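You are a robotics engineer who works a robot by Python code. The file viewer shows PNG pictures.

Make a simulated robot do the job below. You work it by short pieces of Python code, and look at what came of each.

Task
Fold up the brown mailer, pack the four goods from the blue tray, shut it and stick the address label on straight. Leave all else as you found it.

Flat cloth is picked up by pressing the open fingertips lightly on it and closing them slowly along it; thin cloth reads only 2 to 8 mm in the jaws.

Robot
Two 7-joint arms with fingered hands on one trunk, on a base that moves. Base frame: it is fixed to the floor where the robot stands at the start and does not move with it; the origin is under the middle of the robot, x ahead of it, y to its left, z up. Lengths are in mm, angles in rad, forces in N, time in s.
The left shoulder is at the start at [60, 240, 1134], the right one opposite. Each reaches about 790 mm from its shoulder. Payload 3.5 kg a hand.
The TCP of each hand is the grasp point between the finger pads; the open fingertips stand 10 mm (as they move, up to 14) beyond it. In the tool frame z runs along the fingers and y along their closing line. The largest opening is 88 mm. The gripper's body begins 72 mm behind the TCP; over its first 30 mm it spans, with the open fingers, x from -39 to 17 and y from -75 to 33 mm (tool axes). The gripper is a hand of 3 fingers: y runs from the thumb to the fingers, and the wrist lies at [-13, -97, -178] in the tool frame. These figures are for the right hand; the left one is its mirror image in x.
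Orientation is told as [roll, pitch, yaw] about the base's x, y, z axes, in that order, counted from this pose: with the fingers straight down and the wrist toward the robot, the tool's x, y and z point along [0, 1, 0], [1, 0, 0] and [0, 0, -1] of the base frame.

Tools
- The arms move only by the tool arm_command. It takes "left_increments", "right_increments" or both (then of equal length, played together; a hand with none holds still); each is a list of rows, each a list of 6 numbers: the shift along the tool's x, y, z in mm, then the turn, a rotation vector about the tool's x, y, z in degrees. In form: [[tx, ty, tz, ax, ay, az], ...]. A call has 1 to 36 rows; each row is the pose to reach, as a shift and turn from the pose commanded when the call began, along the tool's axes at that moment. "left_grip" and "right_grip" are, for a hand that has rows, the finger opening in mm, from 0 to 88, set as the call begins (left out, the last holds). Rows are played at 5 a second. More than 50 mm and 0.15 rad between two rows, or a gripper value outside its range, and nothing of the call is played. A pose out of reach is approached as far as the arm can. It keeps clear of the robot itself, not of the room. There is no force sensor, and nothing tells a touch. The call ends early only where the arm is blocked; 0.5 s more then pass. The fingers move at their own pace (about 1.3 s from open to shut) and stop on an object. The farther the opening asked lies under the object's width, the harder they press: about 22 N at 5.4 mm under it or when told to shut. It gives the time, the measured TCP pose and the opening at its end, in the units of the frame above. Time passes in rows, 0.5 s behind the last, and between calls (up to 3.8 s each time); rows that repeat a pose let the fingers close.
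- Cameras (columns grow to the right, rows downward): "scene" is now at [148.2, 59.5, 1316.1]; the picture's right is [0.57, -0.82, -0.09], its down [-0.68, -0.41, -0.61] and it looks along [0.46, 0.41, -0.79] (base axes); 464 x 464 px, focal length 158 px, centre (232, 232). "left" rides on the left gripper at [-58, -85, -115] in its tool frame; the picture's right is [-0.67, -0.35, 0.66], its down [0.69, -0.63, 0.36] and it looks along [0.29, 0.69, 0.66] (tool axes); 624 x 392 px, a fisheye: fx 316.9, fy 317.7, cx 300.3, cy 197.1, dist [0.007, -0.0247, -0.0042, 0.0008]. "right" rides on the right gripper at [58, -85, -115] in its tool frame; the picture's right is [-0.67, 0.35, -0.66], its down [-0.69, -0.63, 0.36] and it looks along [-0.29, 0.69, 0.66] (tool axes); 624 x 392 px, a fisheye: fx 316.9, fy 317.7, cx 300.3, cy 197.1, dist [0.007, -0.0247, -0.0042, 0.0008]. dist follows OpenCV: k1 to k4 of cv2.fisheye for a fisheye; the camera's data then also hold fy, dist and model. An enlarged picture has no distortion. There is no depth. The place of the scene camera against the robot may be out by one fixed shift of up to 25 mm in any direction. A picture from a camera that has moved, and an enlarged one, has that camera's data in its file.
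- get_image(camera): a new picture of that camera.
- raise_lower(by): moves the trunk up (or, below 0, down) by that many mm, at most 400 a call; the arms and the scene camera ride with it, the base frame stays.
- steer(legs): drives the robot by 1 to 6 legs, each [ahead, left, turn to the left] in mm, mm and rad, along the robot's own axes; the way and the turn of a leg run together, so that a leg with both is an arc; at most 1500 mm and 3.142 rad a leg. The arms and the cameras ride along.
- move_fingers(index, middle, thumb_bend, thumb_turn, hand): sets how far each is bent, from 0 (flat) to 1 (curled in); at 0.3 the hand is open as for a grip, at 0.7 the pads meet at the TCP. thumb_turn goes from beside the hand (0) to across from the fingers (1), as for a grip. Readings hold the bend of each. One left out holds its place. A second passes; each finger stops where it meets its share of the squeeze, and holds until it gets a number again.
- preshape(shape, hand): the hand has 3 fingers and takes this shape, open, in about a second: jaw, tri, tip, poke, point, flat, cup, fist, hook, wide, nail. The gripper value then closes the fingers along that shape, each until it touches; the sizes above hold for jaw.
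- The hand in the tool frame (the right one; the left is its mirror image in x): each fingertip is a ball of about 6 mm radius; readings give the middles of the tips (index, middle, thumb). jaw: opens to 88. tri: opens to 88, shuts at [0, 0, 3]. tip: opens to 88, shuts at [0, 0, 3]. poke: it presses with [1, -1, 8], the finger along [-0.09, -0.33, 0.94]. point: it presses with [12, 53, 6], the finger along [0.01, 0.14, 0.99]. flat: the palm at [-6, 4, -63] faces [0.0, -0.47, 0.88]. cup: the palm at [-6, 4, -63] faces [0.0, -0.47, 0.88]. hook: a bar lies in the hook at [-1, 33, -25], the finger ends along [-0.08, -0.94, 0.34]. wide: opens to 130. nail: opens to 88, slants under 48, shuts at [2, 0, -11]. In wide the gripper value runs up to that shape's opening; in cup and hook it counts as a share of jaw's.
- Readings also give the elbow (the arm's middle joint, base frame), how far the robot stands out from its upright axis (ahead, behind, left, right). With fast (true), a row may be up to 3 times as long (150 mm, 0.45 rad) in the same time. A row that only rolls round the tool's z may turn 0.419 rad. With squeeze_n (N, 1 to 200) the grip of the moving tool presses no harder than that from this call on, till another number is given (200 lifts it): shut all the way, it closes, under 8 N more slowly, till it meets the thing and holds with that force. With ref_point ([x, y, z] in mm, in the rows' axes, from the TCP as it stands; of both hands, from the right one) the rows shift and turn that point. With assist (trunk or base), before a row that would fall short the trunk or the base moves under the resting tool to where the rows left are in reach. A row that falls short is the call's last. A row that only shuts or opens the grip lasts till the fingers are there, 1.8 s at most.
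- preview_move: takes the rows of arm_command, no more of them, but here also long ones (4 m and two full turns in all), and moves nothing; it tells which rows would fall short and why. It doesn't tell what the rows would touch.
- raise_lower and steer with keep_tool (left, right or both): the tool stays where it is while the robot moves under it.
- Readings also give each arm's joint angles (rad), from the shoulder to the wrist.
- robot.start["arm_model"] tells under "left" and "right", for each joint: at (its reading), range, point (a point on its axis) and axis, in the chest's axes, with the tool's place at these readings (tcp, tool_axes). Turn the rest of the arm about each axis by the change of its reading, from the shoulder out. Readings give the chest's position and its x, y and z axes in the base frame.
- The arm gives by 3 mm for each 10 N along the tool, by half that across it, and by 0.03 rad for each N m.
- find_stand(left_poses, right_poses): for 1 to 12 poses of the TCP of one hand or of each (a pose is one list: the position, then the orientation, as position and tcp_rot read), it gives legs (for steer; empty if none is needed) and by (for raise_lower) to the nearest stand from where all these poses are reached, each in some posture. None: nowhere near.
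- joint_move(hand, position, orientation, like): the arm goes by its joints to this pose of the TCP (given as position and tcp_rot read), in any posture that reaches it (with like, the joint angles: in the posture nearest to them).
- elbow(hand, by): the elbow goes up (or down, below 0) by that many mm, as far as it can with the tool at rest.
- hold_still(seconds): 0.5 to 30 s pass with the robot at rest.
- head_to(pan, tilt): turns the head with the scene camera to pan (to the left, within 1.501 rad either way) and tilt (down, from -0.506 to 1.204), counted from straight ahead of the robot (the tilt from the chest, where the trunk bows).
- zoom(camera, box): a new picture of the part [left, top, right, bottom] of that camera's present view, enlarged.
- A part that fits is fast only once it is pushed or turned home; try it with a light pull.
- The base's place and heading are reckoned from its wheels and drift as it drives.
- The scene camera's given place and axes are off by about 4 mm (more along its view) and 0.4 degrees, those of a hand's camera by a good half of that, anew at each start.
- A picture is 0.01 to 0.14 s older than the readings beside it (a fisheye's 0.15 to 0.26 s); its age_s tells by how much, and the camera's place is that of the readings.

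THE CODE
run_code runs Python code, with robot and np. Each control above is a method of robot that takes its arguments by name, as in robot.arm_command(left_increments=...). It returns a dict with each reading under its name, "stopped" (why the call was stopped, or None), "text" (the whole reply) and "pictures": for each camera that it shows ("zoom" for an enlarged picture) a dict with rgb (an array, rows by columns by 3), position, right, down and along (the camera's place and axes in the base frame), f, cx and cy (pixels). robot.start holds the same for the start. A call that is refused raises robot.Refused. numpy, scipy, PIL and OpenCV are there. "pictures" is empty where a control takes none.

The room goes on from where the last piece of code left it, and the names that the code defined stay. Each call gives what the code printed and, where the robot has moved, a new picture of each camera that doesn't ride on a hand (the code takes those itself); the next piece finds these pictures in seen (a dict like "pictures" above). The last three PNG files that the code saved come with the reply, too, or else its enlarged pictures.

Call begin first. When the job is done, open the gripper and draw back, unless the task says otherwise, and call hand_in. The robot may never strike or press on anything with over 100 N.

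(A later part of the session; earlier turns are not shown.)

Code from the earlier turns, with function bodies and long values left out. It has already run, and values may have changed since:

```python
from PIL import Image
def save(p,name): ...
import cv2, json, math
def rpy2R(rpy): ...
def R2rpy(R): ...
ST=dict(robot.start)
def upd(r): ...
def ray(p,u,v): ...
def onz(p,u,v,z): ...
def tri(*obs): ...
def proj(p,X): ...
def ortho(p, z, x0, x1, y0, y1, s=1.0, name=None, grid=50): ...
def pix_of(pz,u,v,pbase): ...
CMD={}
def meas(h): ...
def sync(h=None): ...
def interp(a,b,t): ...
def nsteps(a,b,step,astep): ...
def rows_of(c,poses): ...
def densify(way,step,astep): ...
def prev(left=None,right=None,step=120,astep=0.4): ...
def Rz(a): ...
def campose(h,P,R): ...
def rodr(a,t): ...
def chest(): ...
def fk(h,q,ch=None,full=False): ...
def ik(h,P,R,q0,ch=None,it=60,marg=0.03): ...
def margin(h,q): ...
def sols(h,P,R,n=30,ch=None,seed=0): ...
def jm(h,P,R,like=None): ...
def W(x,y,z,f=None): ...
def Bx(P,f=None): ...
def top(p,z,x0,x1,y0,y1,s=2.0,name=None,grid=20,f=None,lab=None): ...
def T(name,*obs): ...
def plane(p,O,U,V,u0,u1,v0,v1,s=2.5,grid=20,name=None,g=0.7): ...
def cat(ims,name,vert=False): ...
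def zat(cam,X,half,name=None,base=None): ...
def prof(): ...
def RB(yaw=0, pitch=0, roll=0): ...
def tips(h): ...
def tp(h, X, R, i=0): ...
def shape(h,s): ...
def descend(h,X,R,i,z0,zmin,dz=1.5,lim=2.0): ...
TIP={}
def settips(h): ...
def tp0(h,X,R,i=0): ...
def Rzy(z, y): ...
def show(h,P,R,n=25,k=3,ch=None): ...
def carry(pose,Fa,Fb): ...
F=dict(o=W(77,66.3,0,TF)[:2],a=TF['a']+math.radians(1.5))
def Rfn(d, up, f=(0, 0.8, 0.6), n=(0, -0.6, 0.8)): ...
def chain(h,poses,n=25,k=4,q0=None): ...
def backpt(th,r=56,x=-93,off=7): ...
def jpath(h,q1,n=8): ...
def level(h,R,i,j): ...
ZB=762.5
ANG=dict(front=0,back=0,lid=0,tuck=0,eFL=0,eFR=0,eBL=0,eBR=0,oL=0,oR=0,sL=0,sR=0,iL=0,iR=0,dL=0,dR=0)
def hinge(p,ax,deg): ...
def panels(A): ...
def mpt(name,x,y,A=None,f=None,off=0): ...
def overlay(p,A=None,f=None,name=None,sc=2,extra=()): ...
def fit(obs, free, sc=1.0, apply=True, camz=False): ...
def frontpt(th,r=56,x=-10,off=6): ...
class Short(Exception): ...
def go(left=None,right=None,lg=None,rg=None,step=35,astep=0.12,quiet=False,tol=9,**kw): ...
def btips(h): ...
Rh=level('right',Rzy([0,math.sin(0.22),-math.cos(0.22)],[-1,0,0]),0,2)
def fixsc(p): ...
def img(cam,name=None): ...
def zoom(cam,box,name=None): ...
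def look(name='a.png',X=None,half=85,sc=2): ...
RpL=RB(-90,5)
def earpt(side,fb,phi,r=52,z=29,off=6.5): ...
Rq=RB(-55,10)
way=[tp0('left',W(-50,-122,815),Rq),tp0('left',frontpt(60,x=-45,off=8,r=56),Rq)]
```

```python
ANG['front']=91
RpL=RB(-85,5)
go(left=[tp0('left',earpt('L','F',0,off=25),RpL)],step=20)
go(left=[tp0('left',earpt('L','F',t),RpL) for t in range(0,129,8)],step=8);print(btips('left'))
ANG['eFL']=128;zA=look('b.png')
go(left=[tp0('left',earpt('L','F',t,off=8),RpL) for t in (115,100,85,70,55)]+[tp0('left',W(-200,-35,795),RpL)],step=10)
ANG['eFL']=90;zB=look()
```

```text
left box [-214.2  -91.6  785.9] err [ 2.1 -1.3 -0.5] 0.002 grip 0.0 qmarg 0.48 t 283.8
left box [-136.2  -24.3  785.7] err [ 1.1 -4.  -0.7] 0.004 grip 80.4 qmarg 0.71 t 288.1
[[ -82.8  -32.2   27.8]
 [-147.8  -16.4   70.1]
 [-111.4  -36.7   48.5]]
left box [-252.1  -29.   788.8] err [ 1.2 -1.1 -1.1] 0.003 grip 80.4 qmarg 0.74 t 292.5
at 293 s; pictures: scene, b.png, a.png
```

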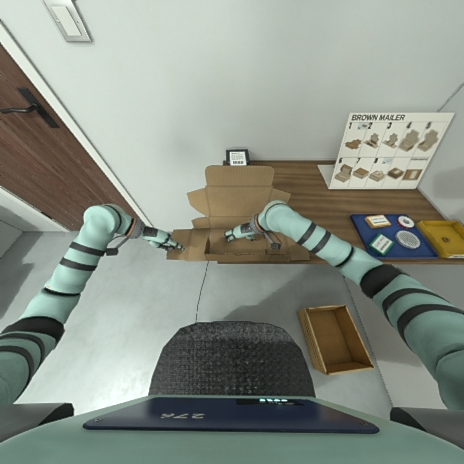

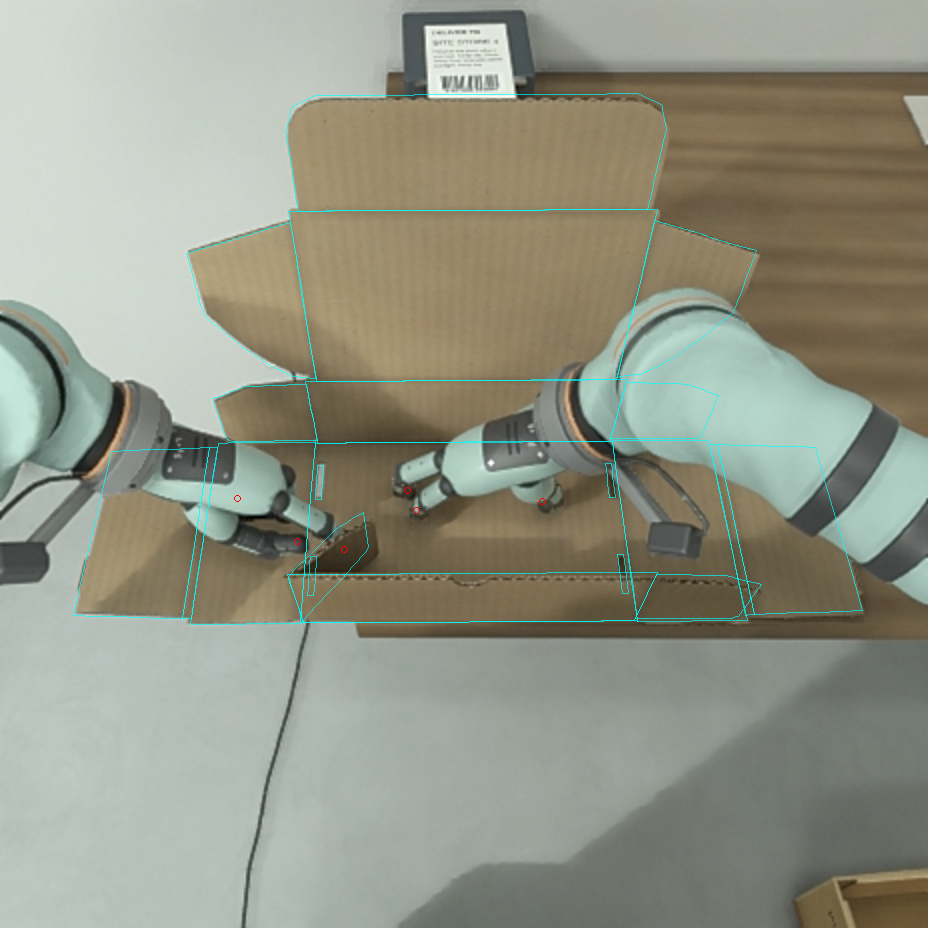

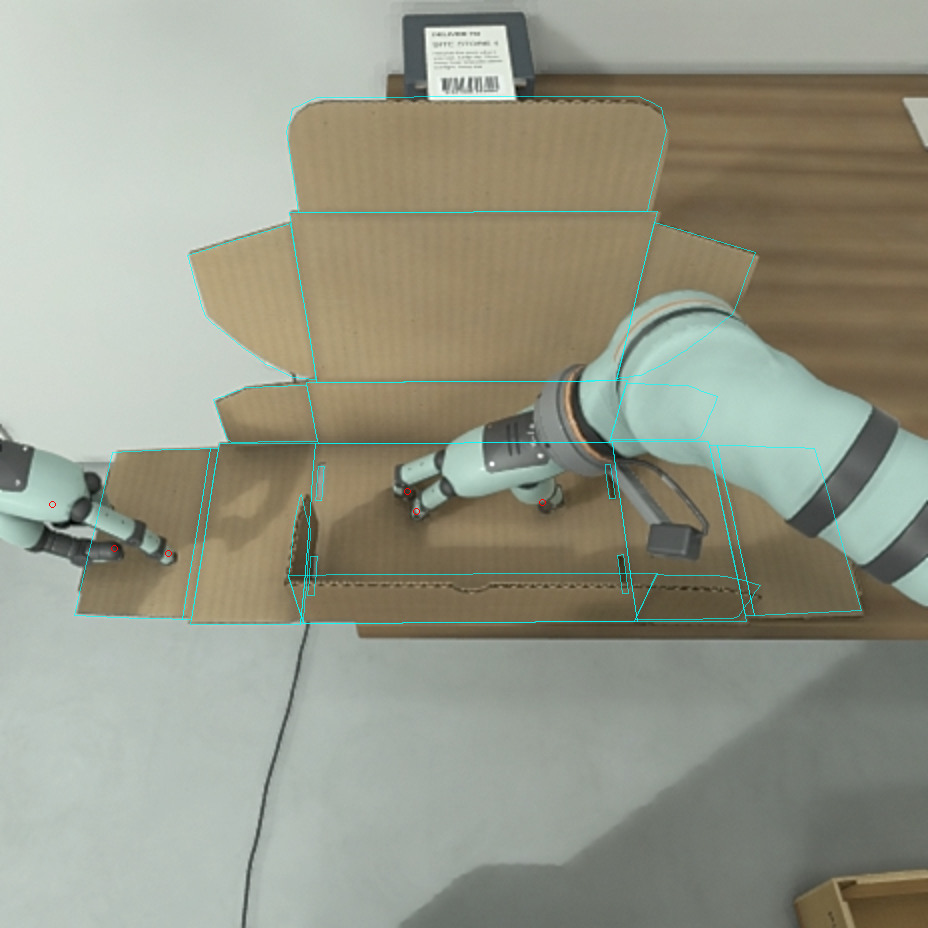

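```python
ANG['eFL']=93;ANG['front']=86
RpL=RB(-92,5)
way=[tp0('left',W(-215,20,795),RpL),tp0('left',W(-215,98,795),RpL),tp0('left',earpt('L','B',0,off=22),RpL)]
prev(left=way+[tp0('left',earpt('L','B',t),RpL) for t in(0,60,125)],step=45)
go(left=way,step=25)
go(left=[tp0('left',earpt('L','B',t),RpL) for t in list(range(0,121,8))+[125]],step=8);print(btips('left'))
ANG['eBL']=128;zA=look('b.png')
go(left=[tp0('left',earpt('L','B',t,off=8),RpL) for t in (115,100,85,70,55)]+[tp0('left',W(-200,35,795),RpL)],step=10)
ANG['eBL']=90;zB=look()
```

```text
every row is in reach
left fingertips at the last pose, as now bent (base frame): [[396.0, 107.0, 791.0], [331.0, 113.0, 833.0], [370.0, 98.0, 811.0]]
left box [-213.9  106.5  786. ] err [ 1.1 -1.6 -0.4] 0.004 grip 80.4 qmarg 0.91 t 297.3
left box [-135.6   38.7  785.5] err [ 2.9 -1.1 -0.9] 0.003 grip 0.2 qmarg 0.86 t 301.5
[[ -83.1   25.2   28. ]
 [-146.2   47.9   69.9]
 [-112.5   23.3   48.3]]
left box [-250.4   48.5  789.8] err [ 1.6 -0.1 -0.1] 0.003 grip 80.5 qmarg 0.84 t 305.8
at 306 s; pictures: scene, b.png, a.png
```

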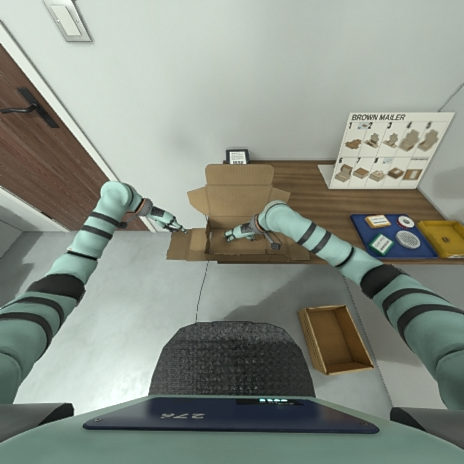

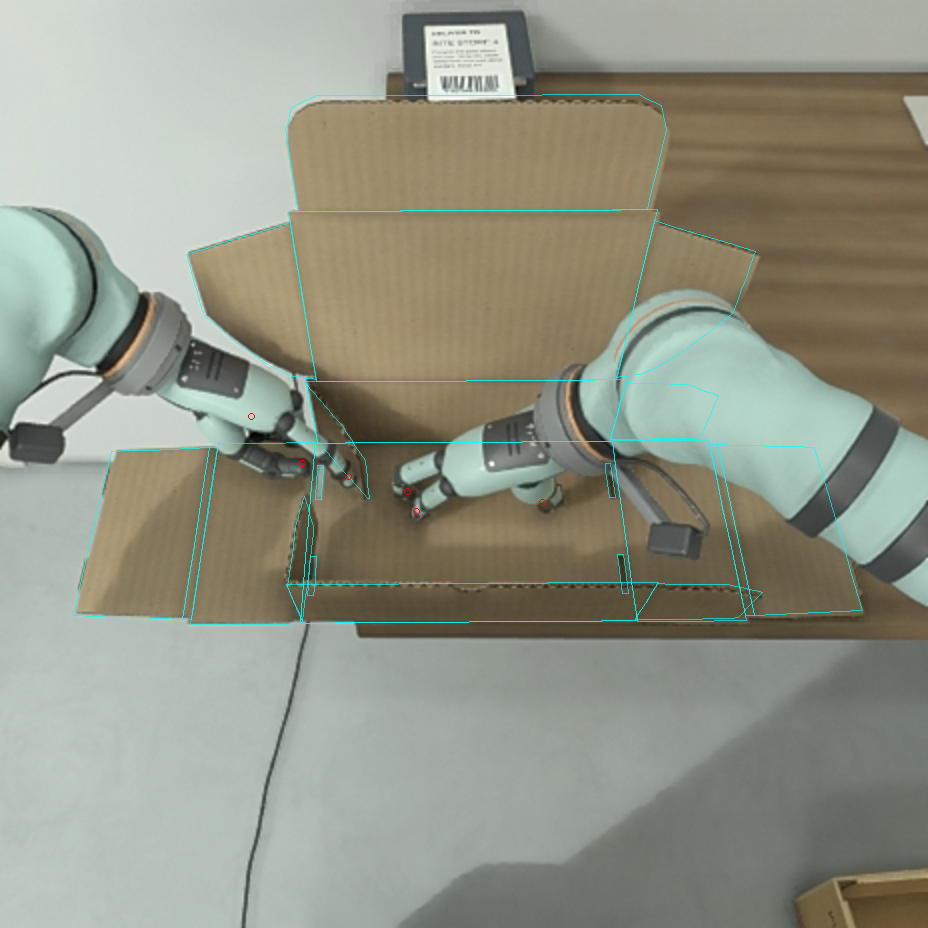

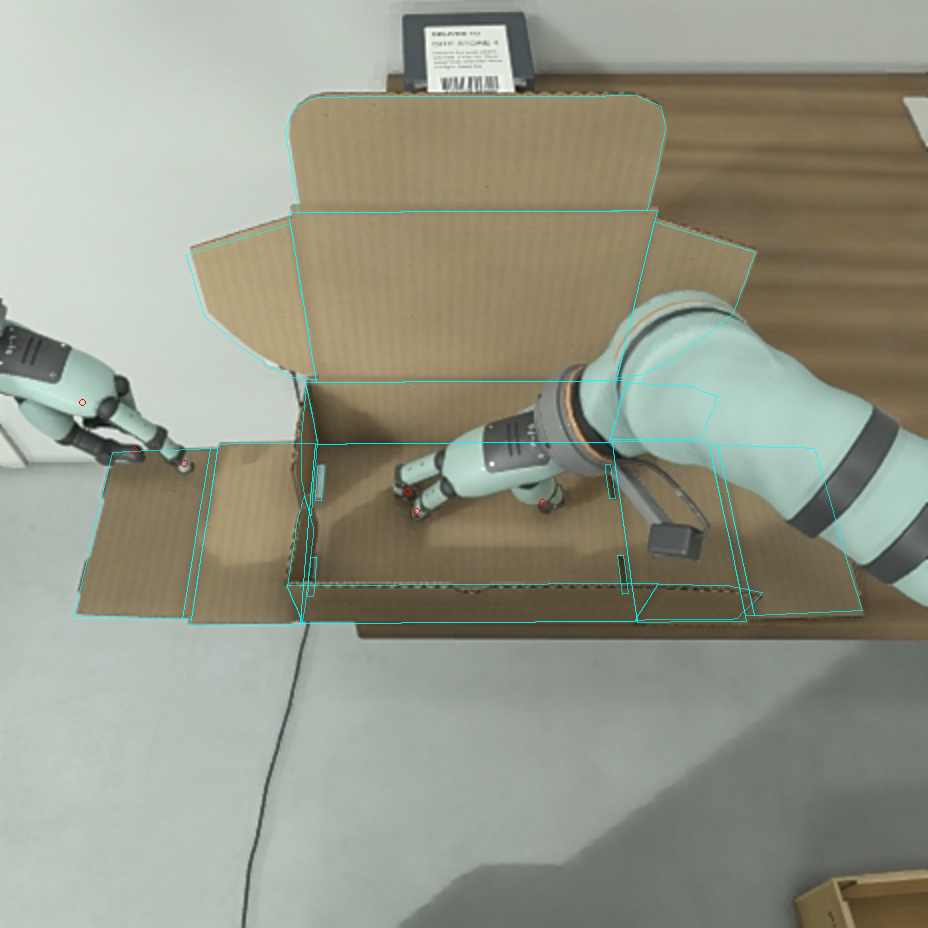

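```python
ANG['eBL']=85;F['a']-=math.radians(0.3)
go(left=tp0('left',W(-310,-10,830),RB(-90,20)))
go(right=tp0('right',W(10,10,782),Rh,(0,2)))
go(right=tp0('right',W(45,0,782),Rh,(0,2)),rg=70);upd(robot.hold_still(seconds=0.5));settips('right');Rh=level('right',Rh,0,2)
go(right=[tp0('right',W(45,0,774),Rh,(0,2)),tp0('right',W(45,0,763.5),Rh,(0,2))],step=8);print(btips('right'))
shape('left','jaw')
upd(robot.move_fingers(index=0.25,middle=0.25,thumb_bend=0.7,thumb_turn=1.0,hand='left'));upd(robot.hold_still(seconds=1.0));settips('left');print(TIP['left'])
zB=look()
```

```text
left box [-357.4    0.3  809.2] err [ 2.  -1.5 -2.3] 0.004 grip 80.5 qmarg 0.38 t 309.3
right box [  9.   10.9 783.1] err [-1.5 -0.9 -1.6] 0.003 grip 78.3 qmarg 0.78 t 310.0
right box [ 46.    1.8 784.6] err [ 0.6  0.1 -0.1] 0.004 grip 67.1 qmarg 0.71 t 311.0
right box [ 44.7   0.7 771.8] err [-0.2 -1.   4.7] 0.003 grip 71.4 qmarg 0.74 t 312.4
[[ 3.9 -3.7  6.2]
 [ 2.8  9.   9.2]
 [86.6  3.9  6. ]]
[[-6.2 53.8  0.7]
 [ 8.9 57.6  2. ]
 [ 0.7 -7.3  2.4]]
at 317 s; pictures: scene, a.png
```

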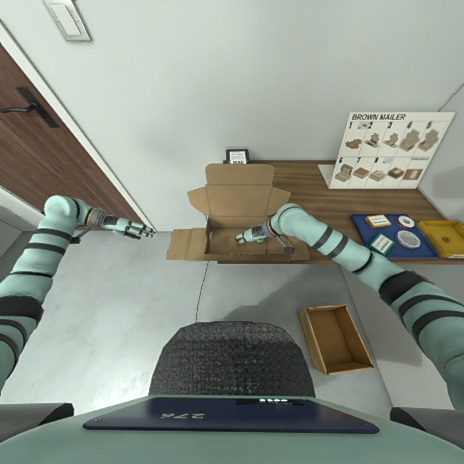

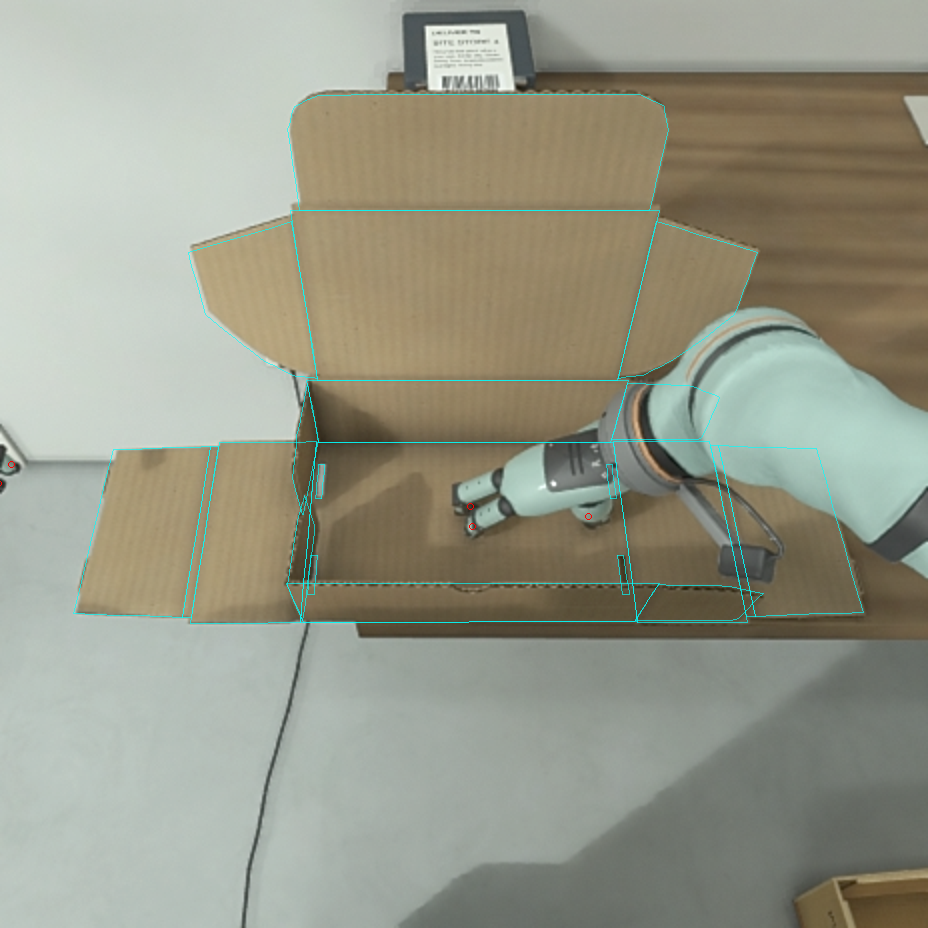

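```python
def sidept(side,al,psi,r,y=-10,off=7):
    s=-1 if side=='L' else 1
    A=dict(ANG);A['o'+side]=al;A['s'+side]=psi/2;A['i'+side]=psi/2
    return mpt('i'+side,s*(192.5+r),y,A,off=-off)
def sideA(h,side,rows):
    s=-1 if side=='L' else 1
    return [tp0(h,sidept(side,al,psi,r,y),RB(s*yaw,p),1) for al,psi,r,y,yaw,p in rows]
def sideB(h,side,rows,y=-5):
    s=-1 if side=='L' else 1
    return [tp0(h,W(s*x,y,ZB+z),RB(s*90,p),2) for x,z,p in rows]
rowsA=[(0,0,58,-25,60,55),(8,5,58,-25,60,55),(16,10,57,-25,62,55),(25,14,56,-22,65,55),(35,17,55,-20,70,55),(45,20,54,-15,75,52),(55,22,52,-10,80,50),(65,24,50,-5,85,50),(75,26,48,0,90,50),(85,28,46,3,90,50),(90,32,44,3,90,50),(90,45,42,3,90,50)]
wA=sideA('left','L',rowsA)
wB=sideB('left','L',[(120,58,50),(120,58,40),(120,58,30),(120,54,20),(120,49,10),(120,44,0),(120,34,0)])
pre=[tp0('left',W(-300,-60,770),RB(-60,55),1),tp0('left',W(-300,-60,728),RB(-60,55),1),tp0('left',W(-251,-25,728),RB(-60,55),1)]
for P,R in wA+wB: print(Bx(P+R@TIP['left'][1]).round()-[0,0,762],Bx(P+R@TIP['left'][2]).round()-[0,0,762])
chain('left',densify({'left':pre+wA+wB},40,0.12)['left'],q0=ST['left_joint angles'])
prev(left=pre+wA[::2]+wB[::2],step=100,astep=0.3)
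```

```text
[-250.  -25.   -6.] [-278.  -51.  -60.]
[-250.  -25.   18.] [-278.  -51.  -35.]
[-244.  -25.   42.] [-272.  -50.  -12.]
[-233.  -22.   65.] [-263.  -45.   11.]
[-217.  -20.   86.] [-249.  -40.   32.]
[-198.  -15.  103.] [-234.  -33.   52.]
[-176.  -10.  115.] [-215.  -25.   65.]
[-153.   -5.  123.] [-194.  -17.   73.]
[-130.   -0.  126.] [-171.   -8.   76.]
[-107.    3.  125.] [-148.   -5.   75.]
[-94.   3. 121.] [-135.   -5.   71.]
[-86.   3. 114.] [-127.   -5.   64.]
[-79.   3. 108.] [-120.   -5.   58.]
[-71.   3. 101.] [-120.   -5.   58.]
[-64.   3.  91.] [-120.   -5.   58.]
[-59.   3.  77.] [-120.   -5.   54.]
[-56.   3.  61.] [-120.   -5.   50.]
[-55.   3.  45.] [-120.   -5.   44.]
[-55.   3.  35.] [-120.   -5.   34.]
   0.24 [ 0.391  0.764  0.065  1.267  2.471 -2.005 -0.917] [ 0.647  0.51  -0.451  1.71   1.723 -1.747 -0.297] [-460. -294.  930.]
every row is in reach
left fingertips at the last pose, as now bent (base frame): [[433.0, 77.0, 798.0], [432.0, 93.0, 797.0], [373.0, 68.0, 796.0]]
at 317 s; pictures: scene
```

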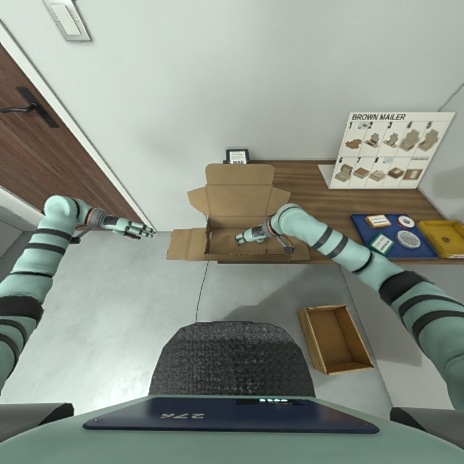

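```python
go(left=pre,step=25)
go(left=wA[:8],step=9);print(btips('left'))
ANG.update(oL=65,sL=12,iL=12);zB=look();pr=img('right');overlay(pr,name='b.png',sc=1.5)
```

```text
left box [-276.8  -52.2  680.7] err [-0.3 -2.2 -1.3] 0.008 grip 46.1 qmarg 0.38 t 320.6
left box [-189.3  -17.6  842. ] err [ 1.6 -0.4  0. ] 0.005 grip 44.6 qmarg 0.39 t 326.0
[[-154.7  -18.7  119.3]
 [-152.4   -5.9  119.2]
 [-192.2  -17.2   72.4]]
at 326 s; pictures: scene, a.png, b.png
```

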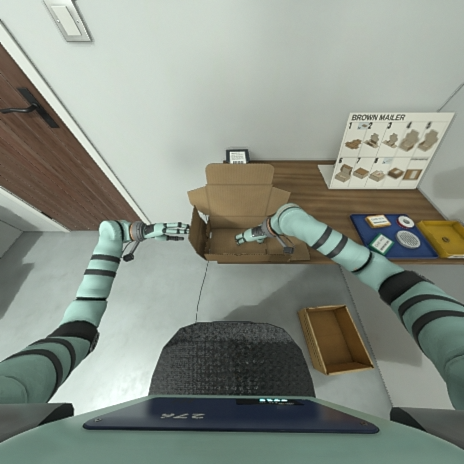

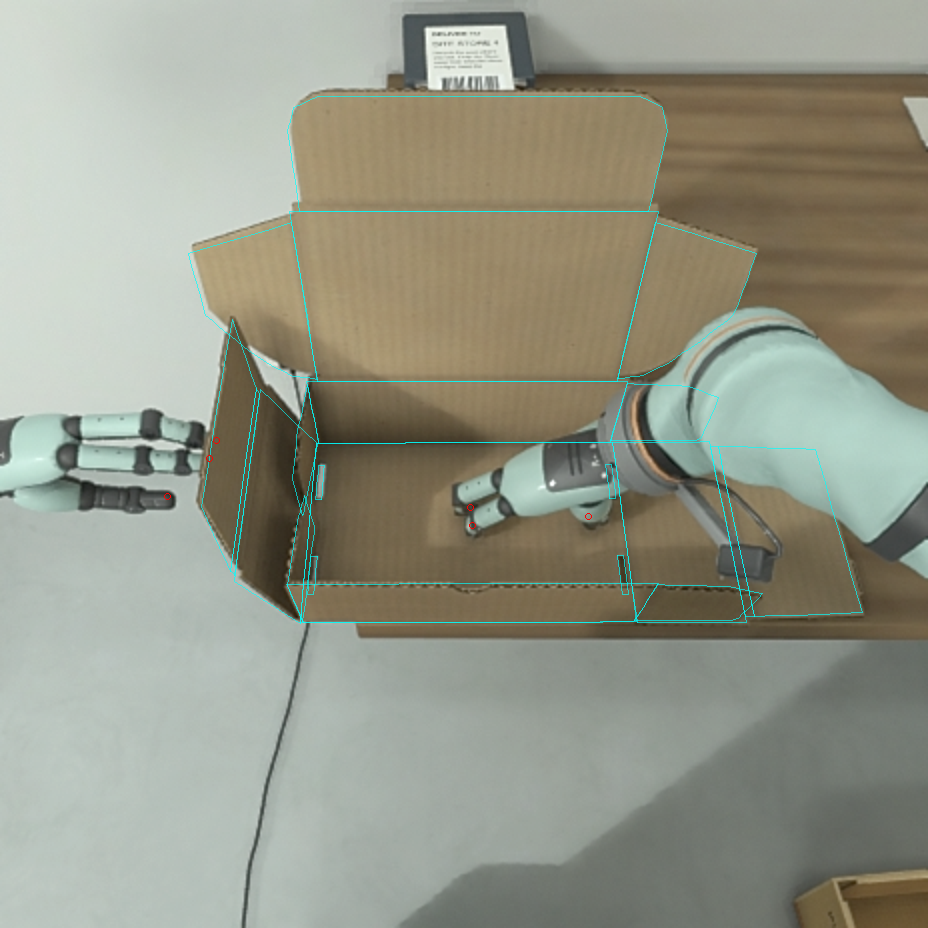

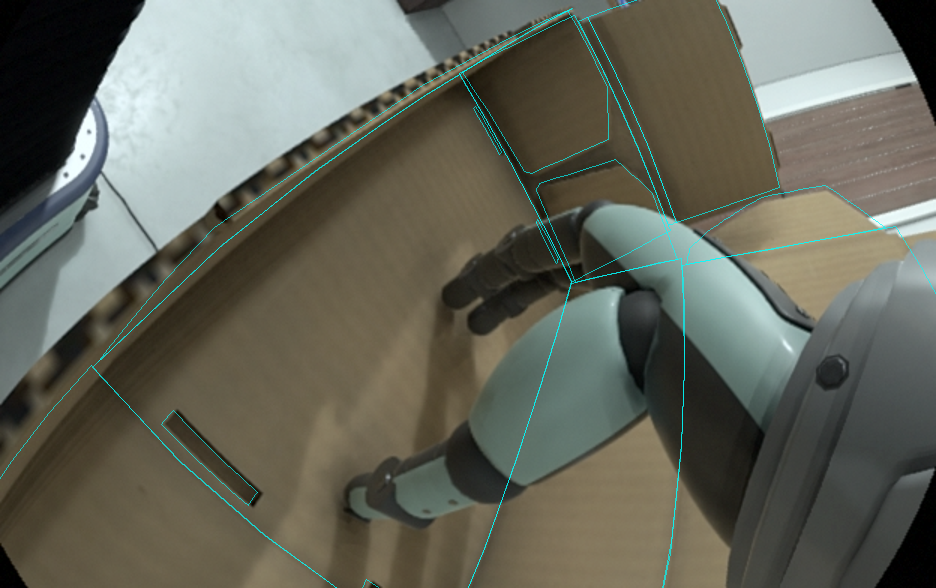

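```python
go(left=wA[8:]+wB[:3],step=7,astep=0.08);print(btips('left'))
ANG.update(oL=90,sL=42,iL=42);zB=look();pr=img('right');overlay(pr,name='b.png',sc=1.5);pl=img('left');overlay(pl,name='c.png',sc=1.5)
```

```text
left box [-116.1   -7.4  827. ] err [-1.2 -1.7  0.8] 0.006 grip 43.5 qmarg 0.78 t 330.6
[[ -68.4  -12.9   91.8]
 [ -64.1   -3.8   90.7]
 [-118.9   -8.6   61.1]]
at 331 s; pictures: scene, a.png, b.png, c.png
```

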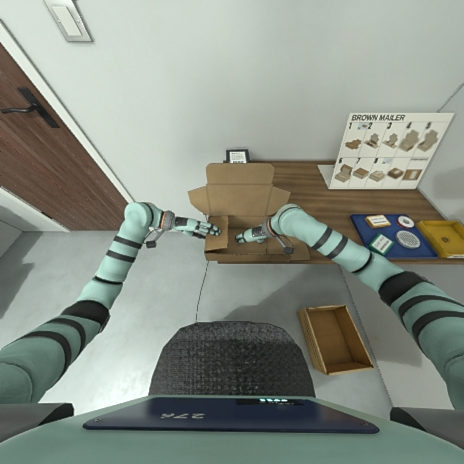

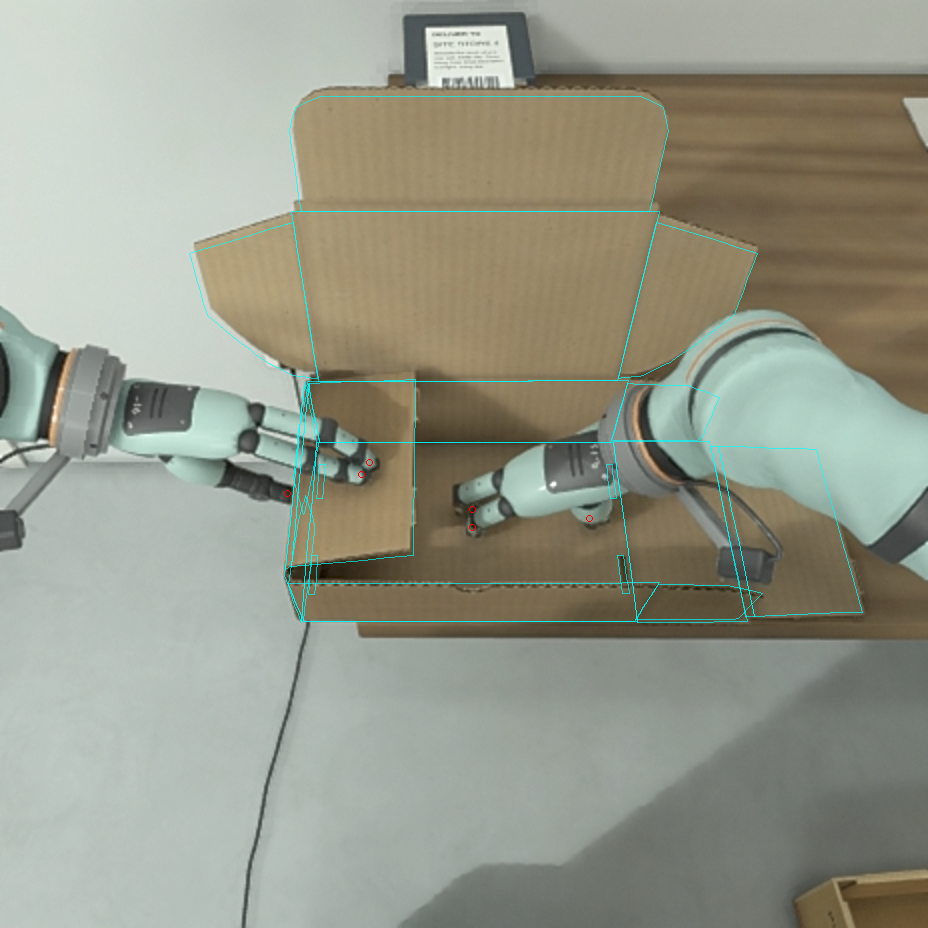

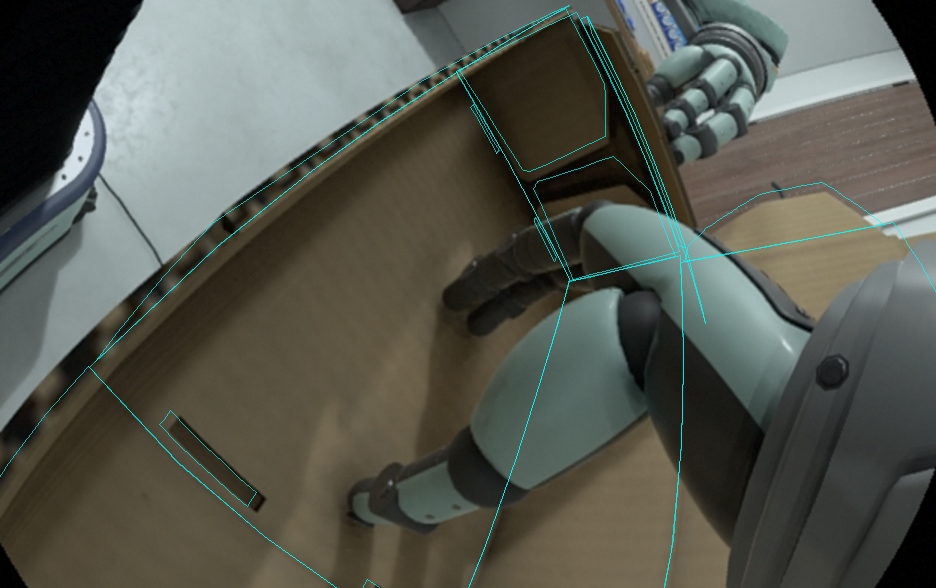

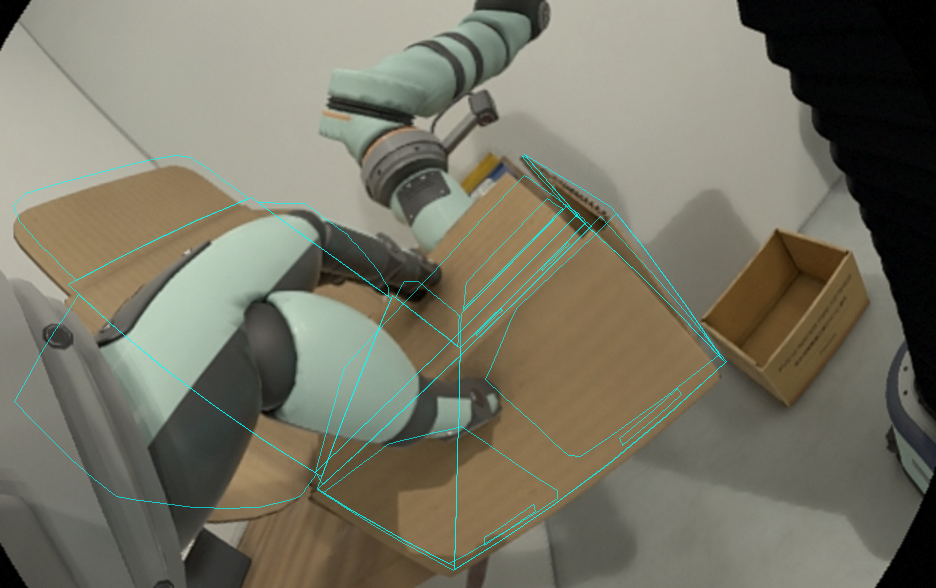

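```python
z=zoom('right',[290,0,490,200]);overlay(z,name='a.png',sc=1.5)
im=Image.fromarray(np.clip(255*(z['rgb']/255.)**0.5,0,255).astype(np.uint8));im.save('b.png')
```

```text
at 331 s; pictures: a.png, b.png
```

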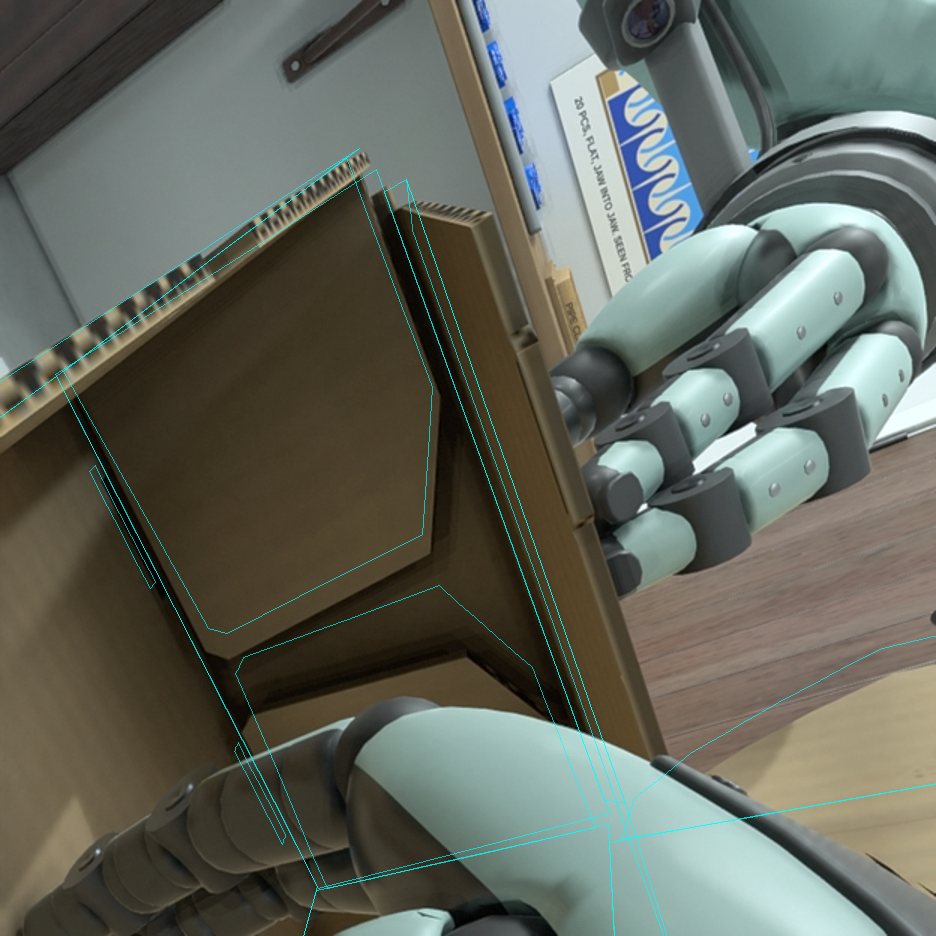

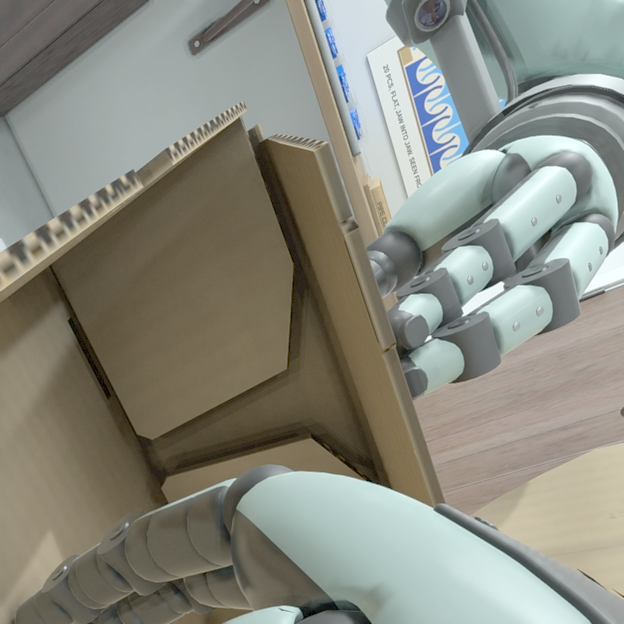

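```python
go(left=wB[3:],step=5,astep=0.06);print(btips('left'))
ANG.update(oL=90,sL=68,iL=68);zB=look()
def bright(p,name,g=0.55): Image.fromarray(np.clip(255*(p['rgb']/255.)**g,0,255).astype(np.uint8)).save(name)
z=zoom('right',[270,0,490,220]);bright(z,'b.png')
```

```text
left box [-112.5   -8.4  800.7] err [ 0.2 -2.7  1.8] 0.006 grip 46.7 qmarg 0.79 t 333.4
[[ -57.6  -13.6   38.5]
 [ -54.3   -4.5   34.5]
 [-118.9   -7.9   34.9]]
at 333 s; pictures: scene, a.png, b.png
```

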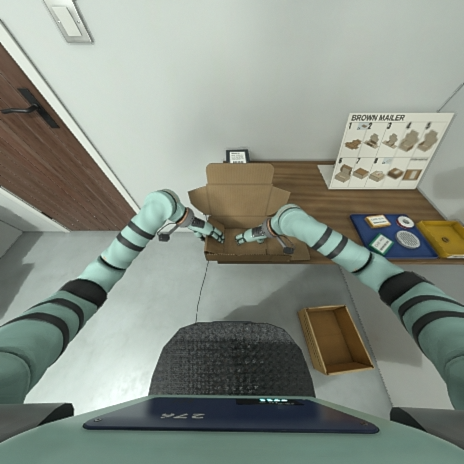

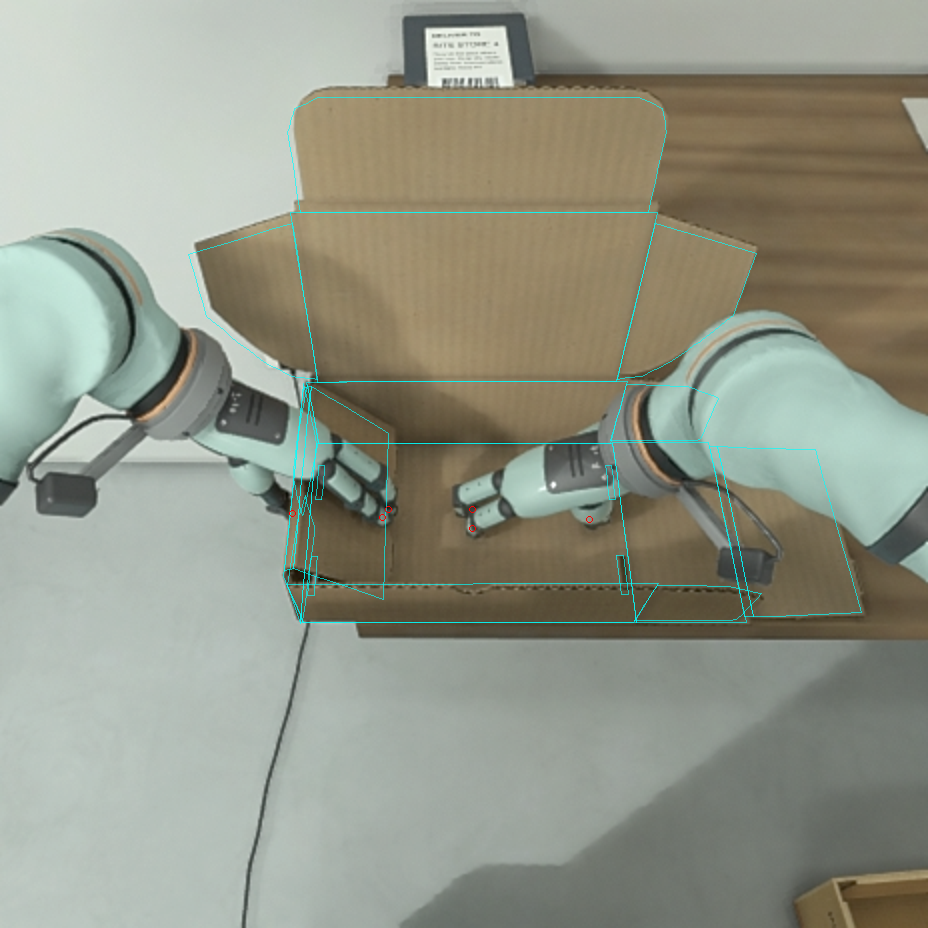

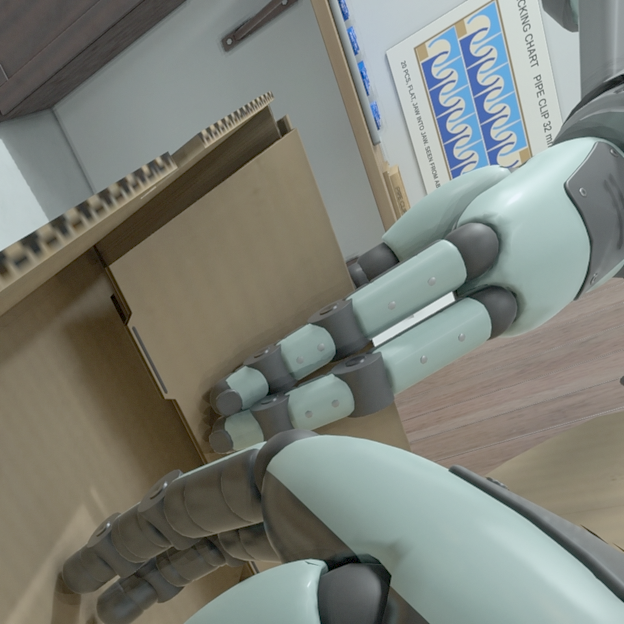

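```python
def fing(h,**k):
    r=upd(robot.move_fingers(hand=h,**k));print(k,ST[h+'_bend'],btips(h).tolist());return r
fing('left',index=0.38,middle=0.4)
go(left=sideB('left','L',[(120,26,0)]),step=4)
fing('left',index=0.5,middle=0.52)
z=zoom('right',[270,0,490,220]);bright(z,'b.png')
fing('left',index=0.68,middle=0.68)
upd(robot.hold_still(seconds=0.5));print(btips('left'))
z=zoom('right',[270,0,490,220]);bright(z,'c.png')
ANG.update(oL=90,sL=90,iL=90);zB=look()
```

```text
{'index': 0.38, 'middle': 0.4} [0.41, 0.32, 0.73, 1.0] [[-76.4, -13.2, 35.7], [-67.5, 4.5, 34.0], [-120.5, -9.0, 35.6]]
left box [-112.7   -6.8  791.9] err [-0.  -1.1  1. ] 0.007 grip 33.5 qmarg 0.8 t 335.3
{'index': 0.5, 'middle': 0.52} [0.53, 0.52, 0.71, 1.0] [[-85.9, -11.9, 26.0], [-85.9, 2.9, 23.8], [-119.5, -7.1, 24.9]]
{'index': 0.68, 'middle': 0.68} [0.55, 0.54, 0.68, 1.0] [[-89.5, -13.2, 25.2], [-88.7, 2.2, 22.8], [-120.1, -7.9, 26.4]]
[[ -89.5  -13.2   25.2]
 [ -88.7    2.2   22.8]
 [-120.1   -7.9   26.4]]
at 338 s; pictures: scene, b.png, c.png, a.png
```

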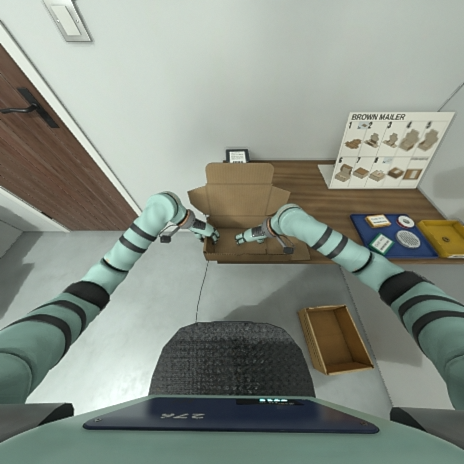

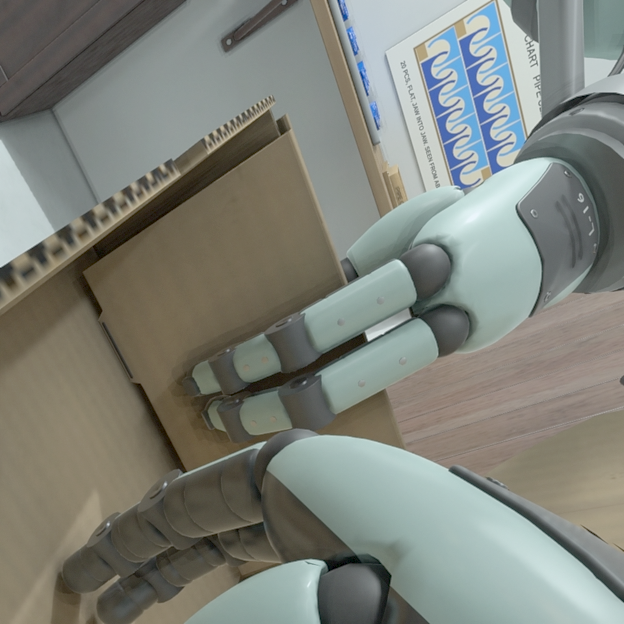

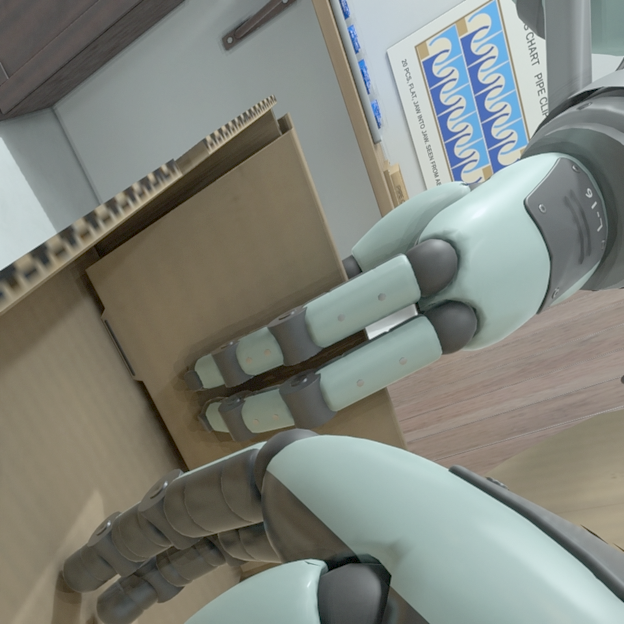

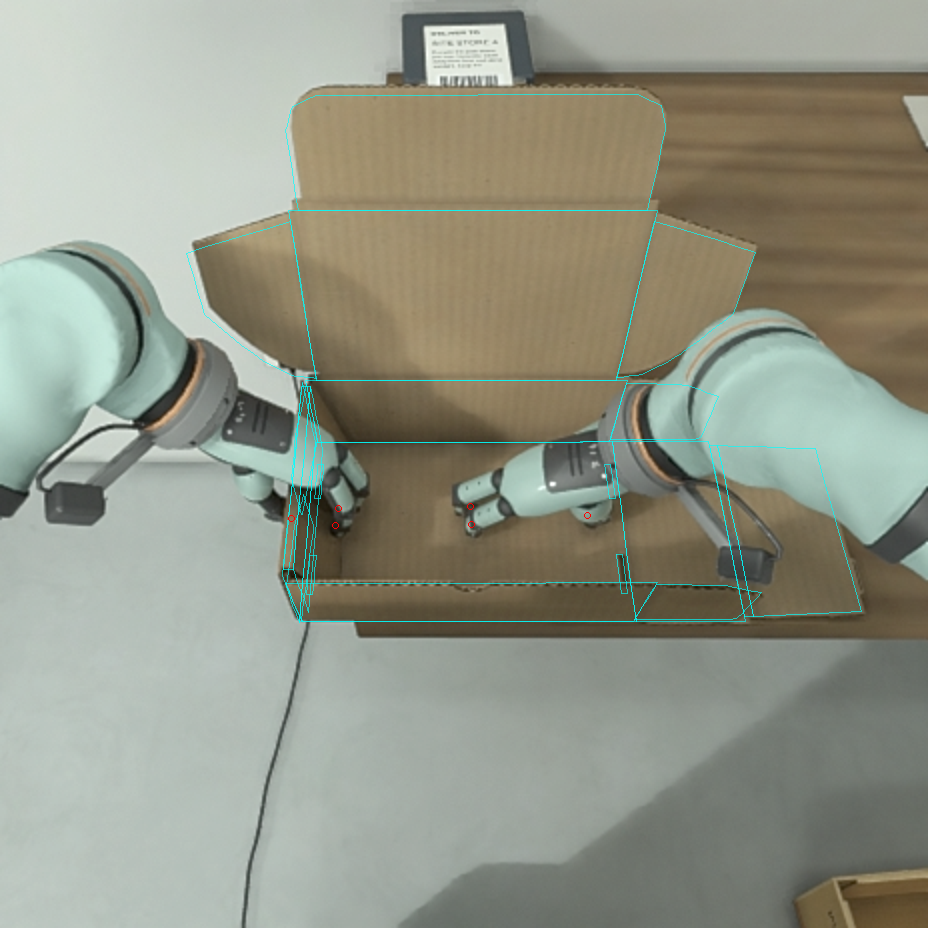

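```python
print(ST['text'])
z=zat('right',W(-95,-38,765),45);bright(z,'a.png',0.5)
pl=img('left');overlay(pl,name='b.png',sc=1.5)
```

```text
clock: 338.3
left_position: [380.7, 69.6, 792.7]
left_tcp_rot: [-0.002, -0.005, 0.244]
left_grip_width: 15.8
left_shape: fingers
left_bend: [0.55, 0.54, 0.68, 1.0]
left_fingertips: [[-5.1, 20.6, 5.1], [10.3, 21.3, 7.5], [0.0, -10.0, 3.8]]
left_joint angles: [0.627, 0.48, -0.431, 1.712, 1.709, -1.772, -0.302]
left_elbow: [183.4, -202.2, 901.0]
right_position: [528.0, 117.4, 772.2]
right_tcp_rot: [-0.221, -0.02, -2.865]
right_grip_width: 67.8
right_shape: jaw
right_bend: [0.39, 0.39, 0.39, 0.99]
right_fingertips: [[4.1, 40.6, 3.5], [-9.3, 40.4, 2.8], [-1.3, -42.4, 2.5]]
right_joint angles: [0.717, 0.658, -0.766, 1.77, 1.485, -1.223, -0.468]
right_elbow: [889.0, -12.1, 936.0]
trunk travel left (down, up): [-215.0, 240.0]
robot x, y, heading: [577.8, -345.4, 1.819]
stands out: [516.0, 253.0, 421.0, 457.0]
chest position: [572.5, -327.2, 1136.5]
chest axes: [[-0.2393, 0.9587, -0.1534], [-0.9702, -0.2422, 0.0], [-0.0371, 0.1488, 0.9882]]
head pan, tilt: [0.002, 0.85]
at 338 s; pictures: a.png, b.png
```

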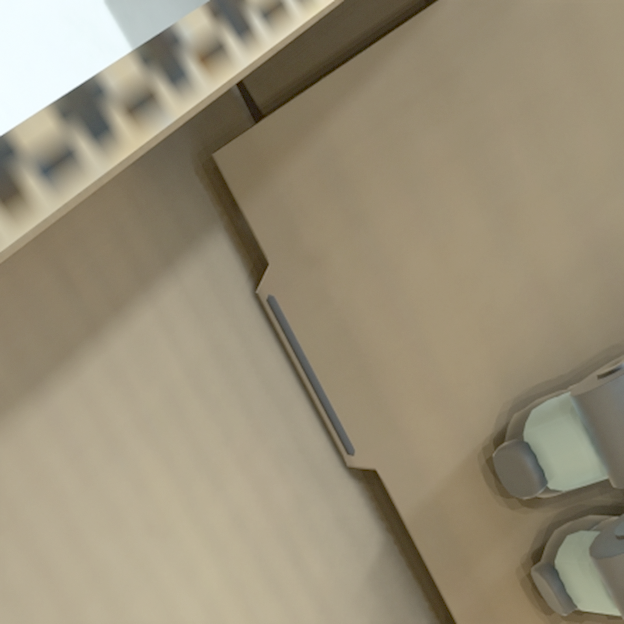

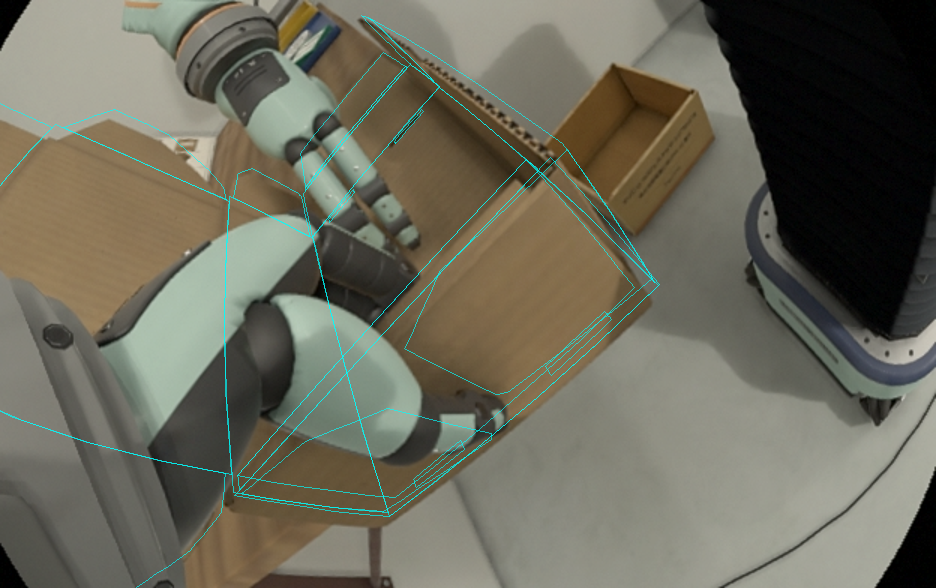

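```python
P,R=CMD['left']
Pn=W(-108,-6,ZB+21)
go(left=[(Pn,R)]*2,lg=22,step=5);print(btips('left'))
go(left=[(Pn,R)]*8,lg=0,squeeze_n=200);print(btips('left'),ST['left_bend'])
z=zoom('right',[270,0,490,220]);bright(z,'b.png');zB=look()
```

```text
left box [-107.5   -7.6  785. ] err [ 0.5 -1.6  1.5] 0.005 grip 27.1 qmarg 0.82 t 339.4
[[ -84.2  -12.6   18.7]
 [ -83.3    2.1   17.5]
 [-125.4   -7.4   20.7]]
left box [-111.1   -7.1  781.9] err [-3.1 -1.1 -1.6] 0.006 grip 14.6 qmarg 0.82 t 342.0
[[-100.7  -13.    17.2]
 [ -98.4    1.7   18.2]
 [-119.3   -7.4   18.6]] [0.69, 0.67, 0.65, 1.0]
at 342 s; pictures: scene, b.png, a.png
```

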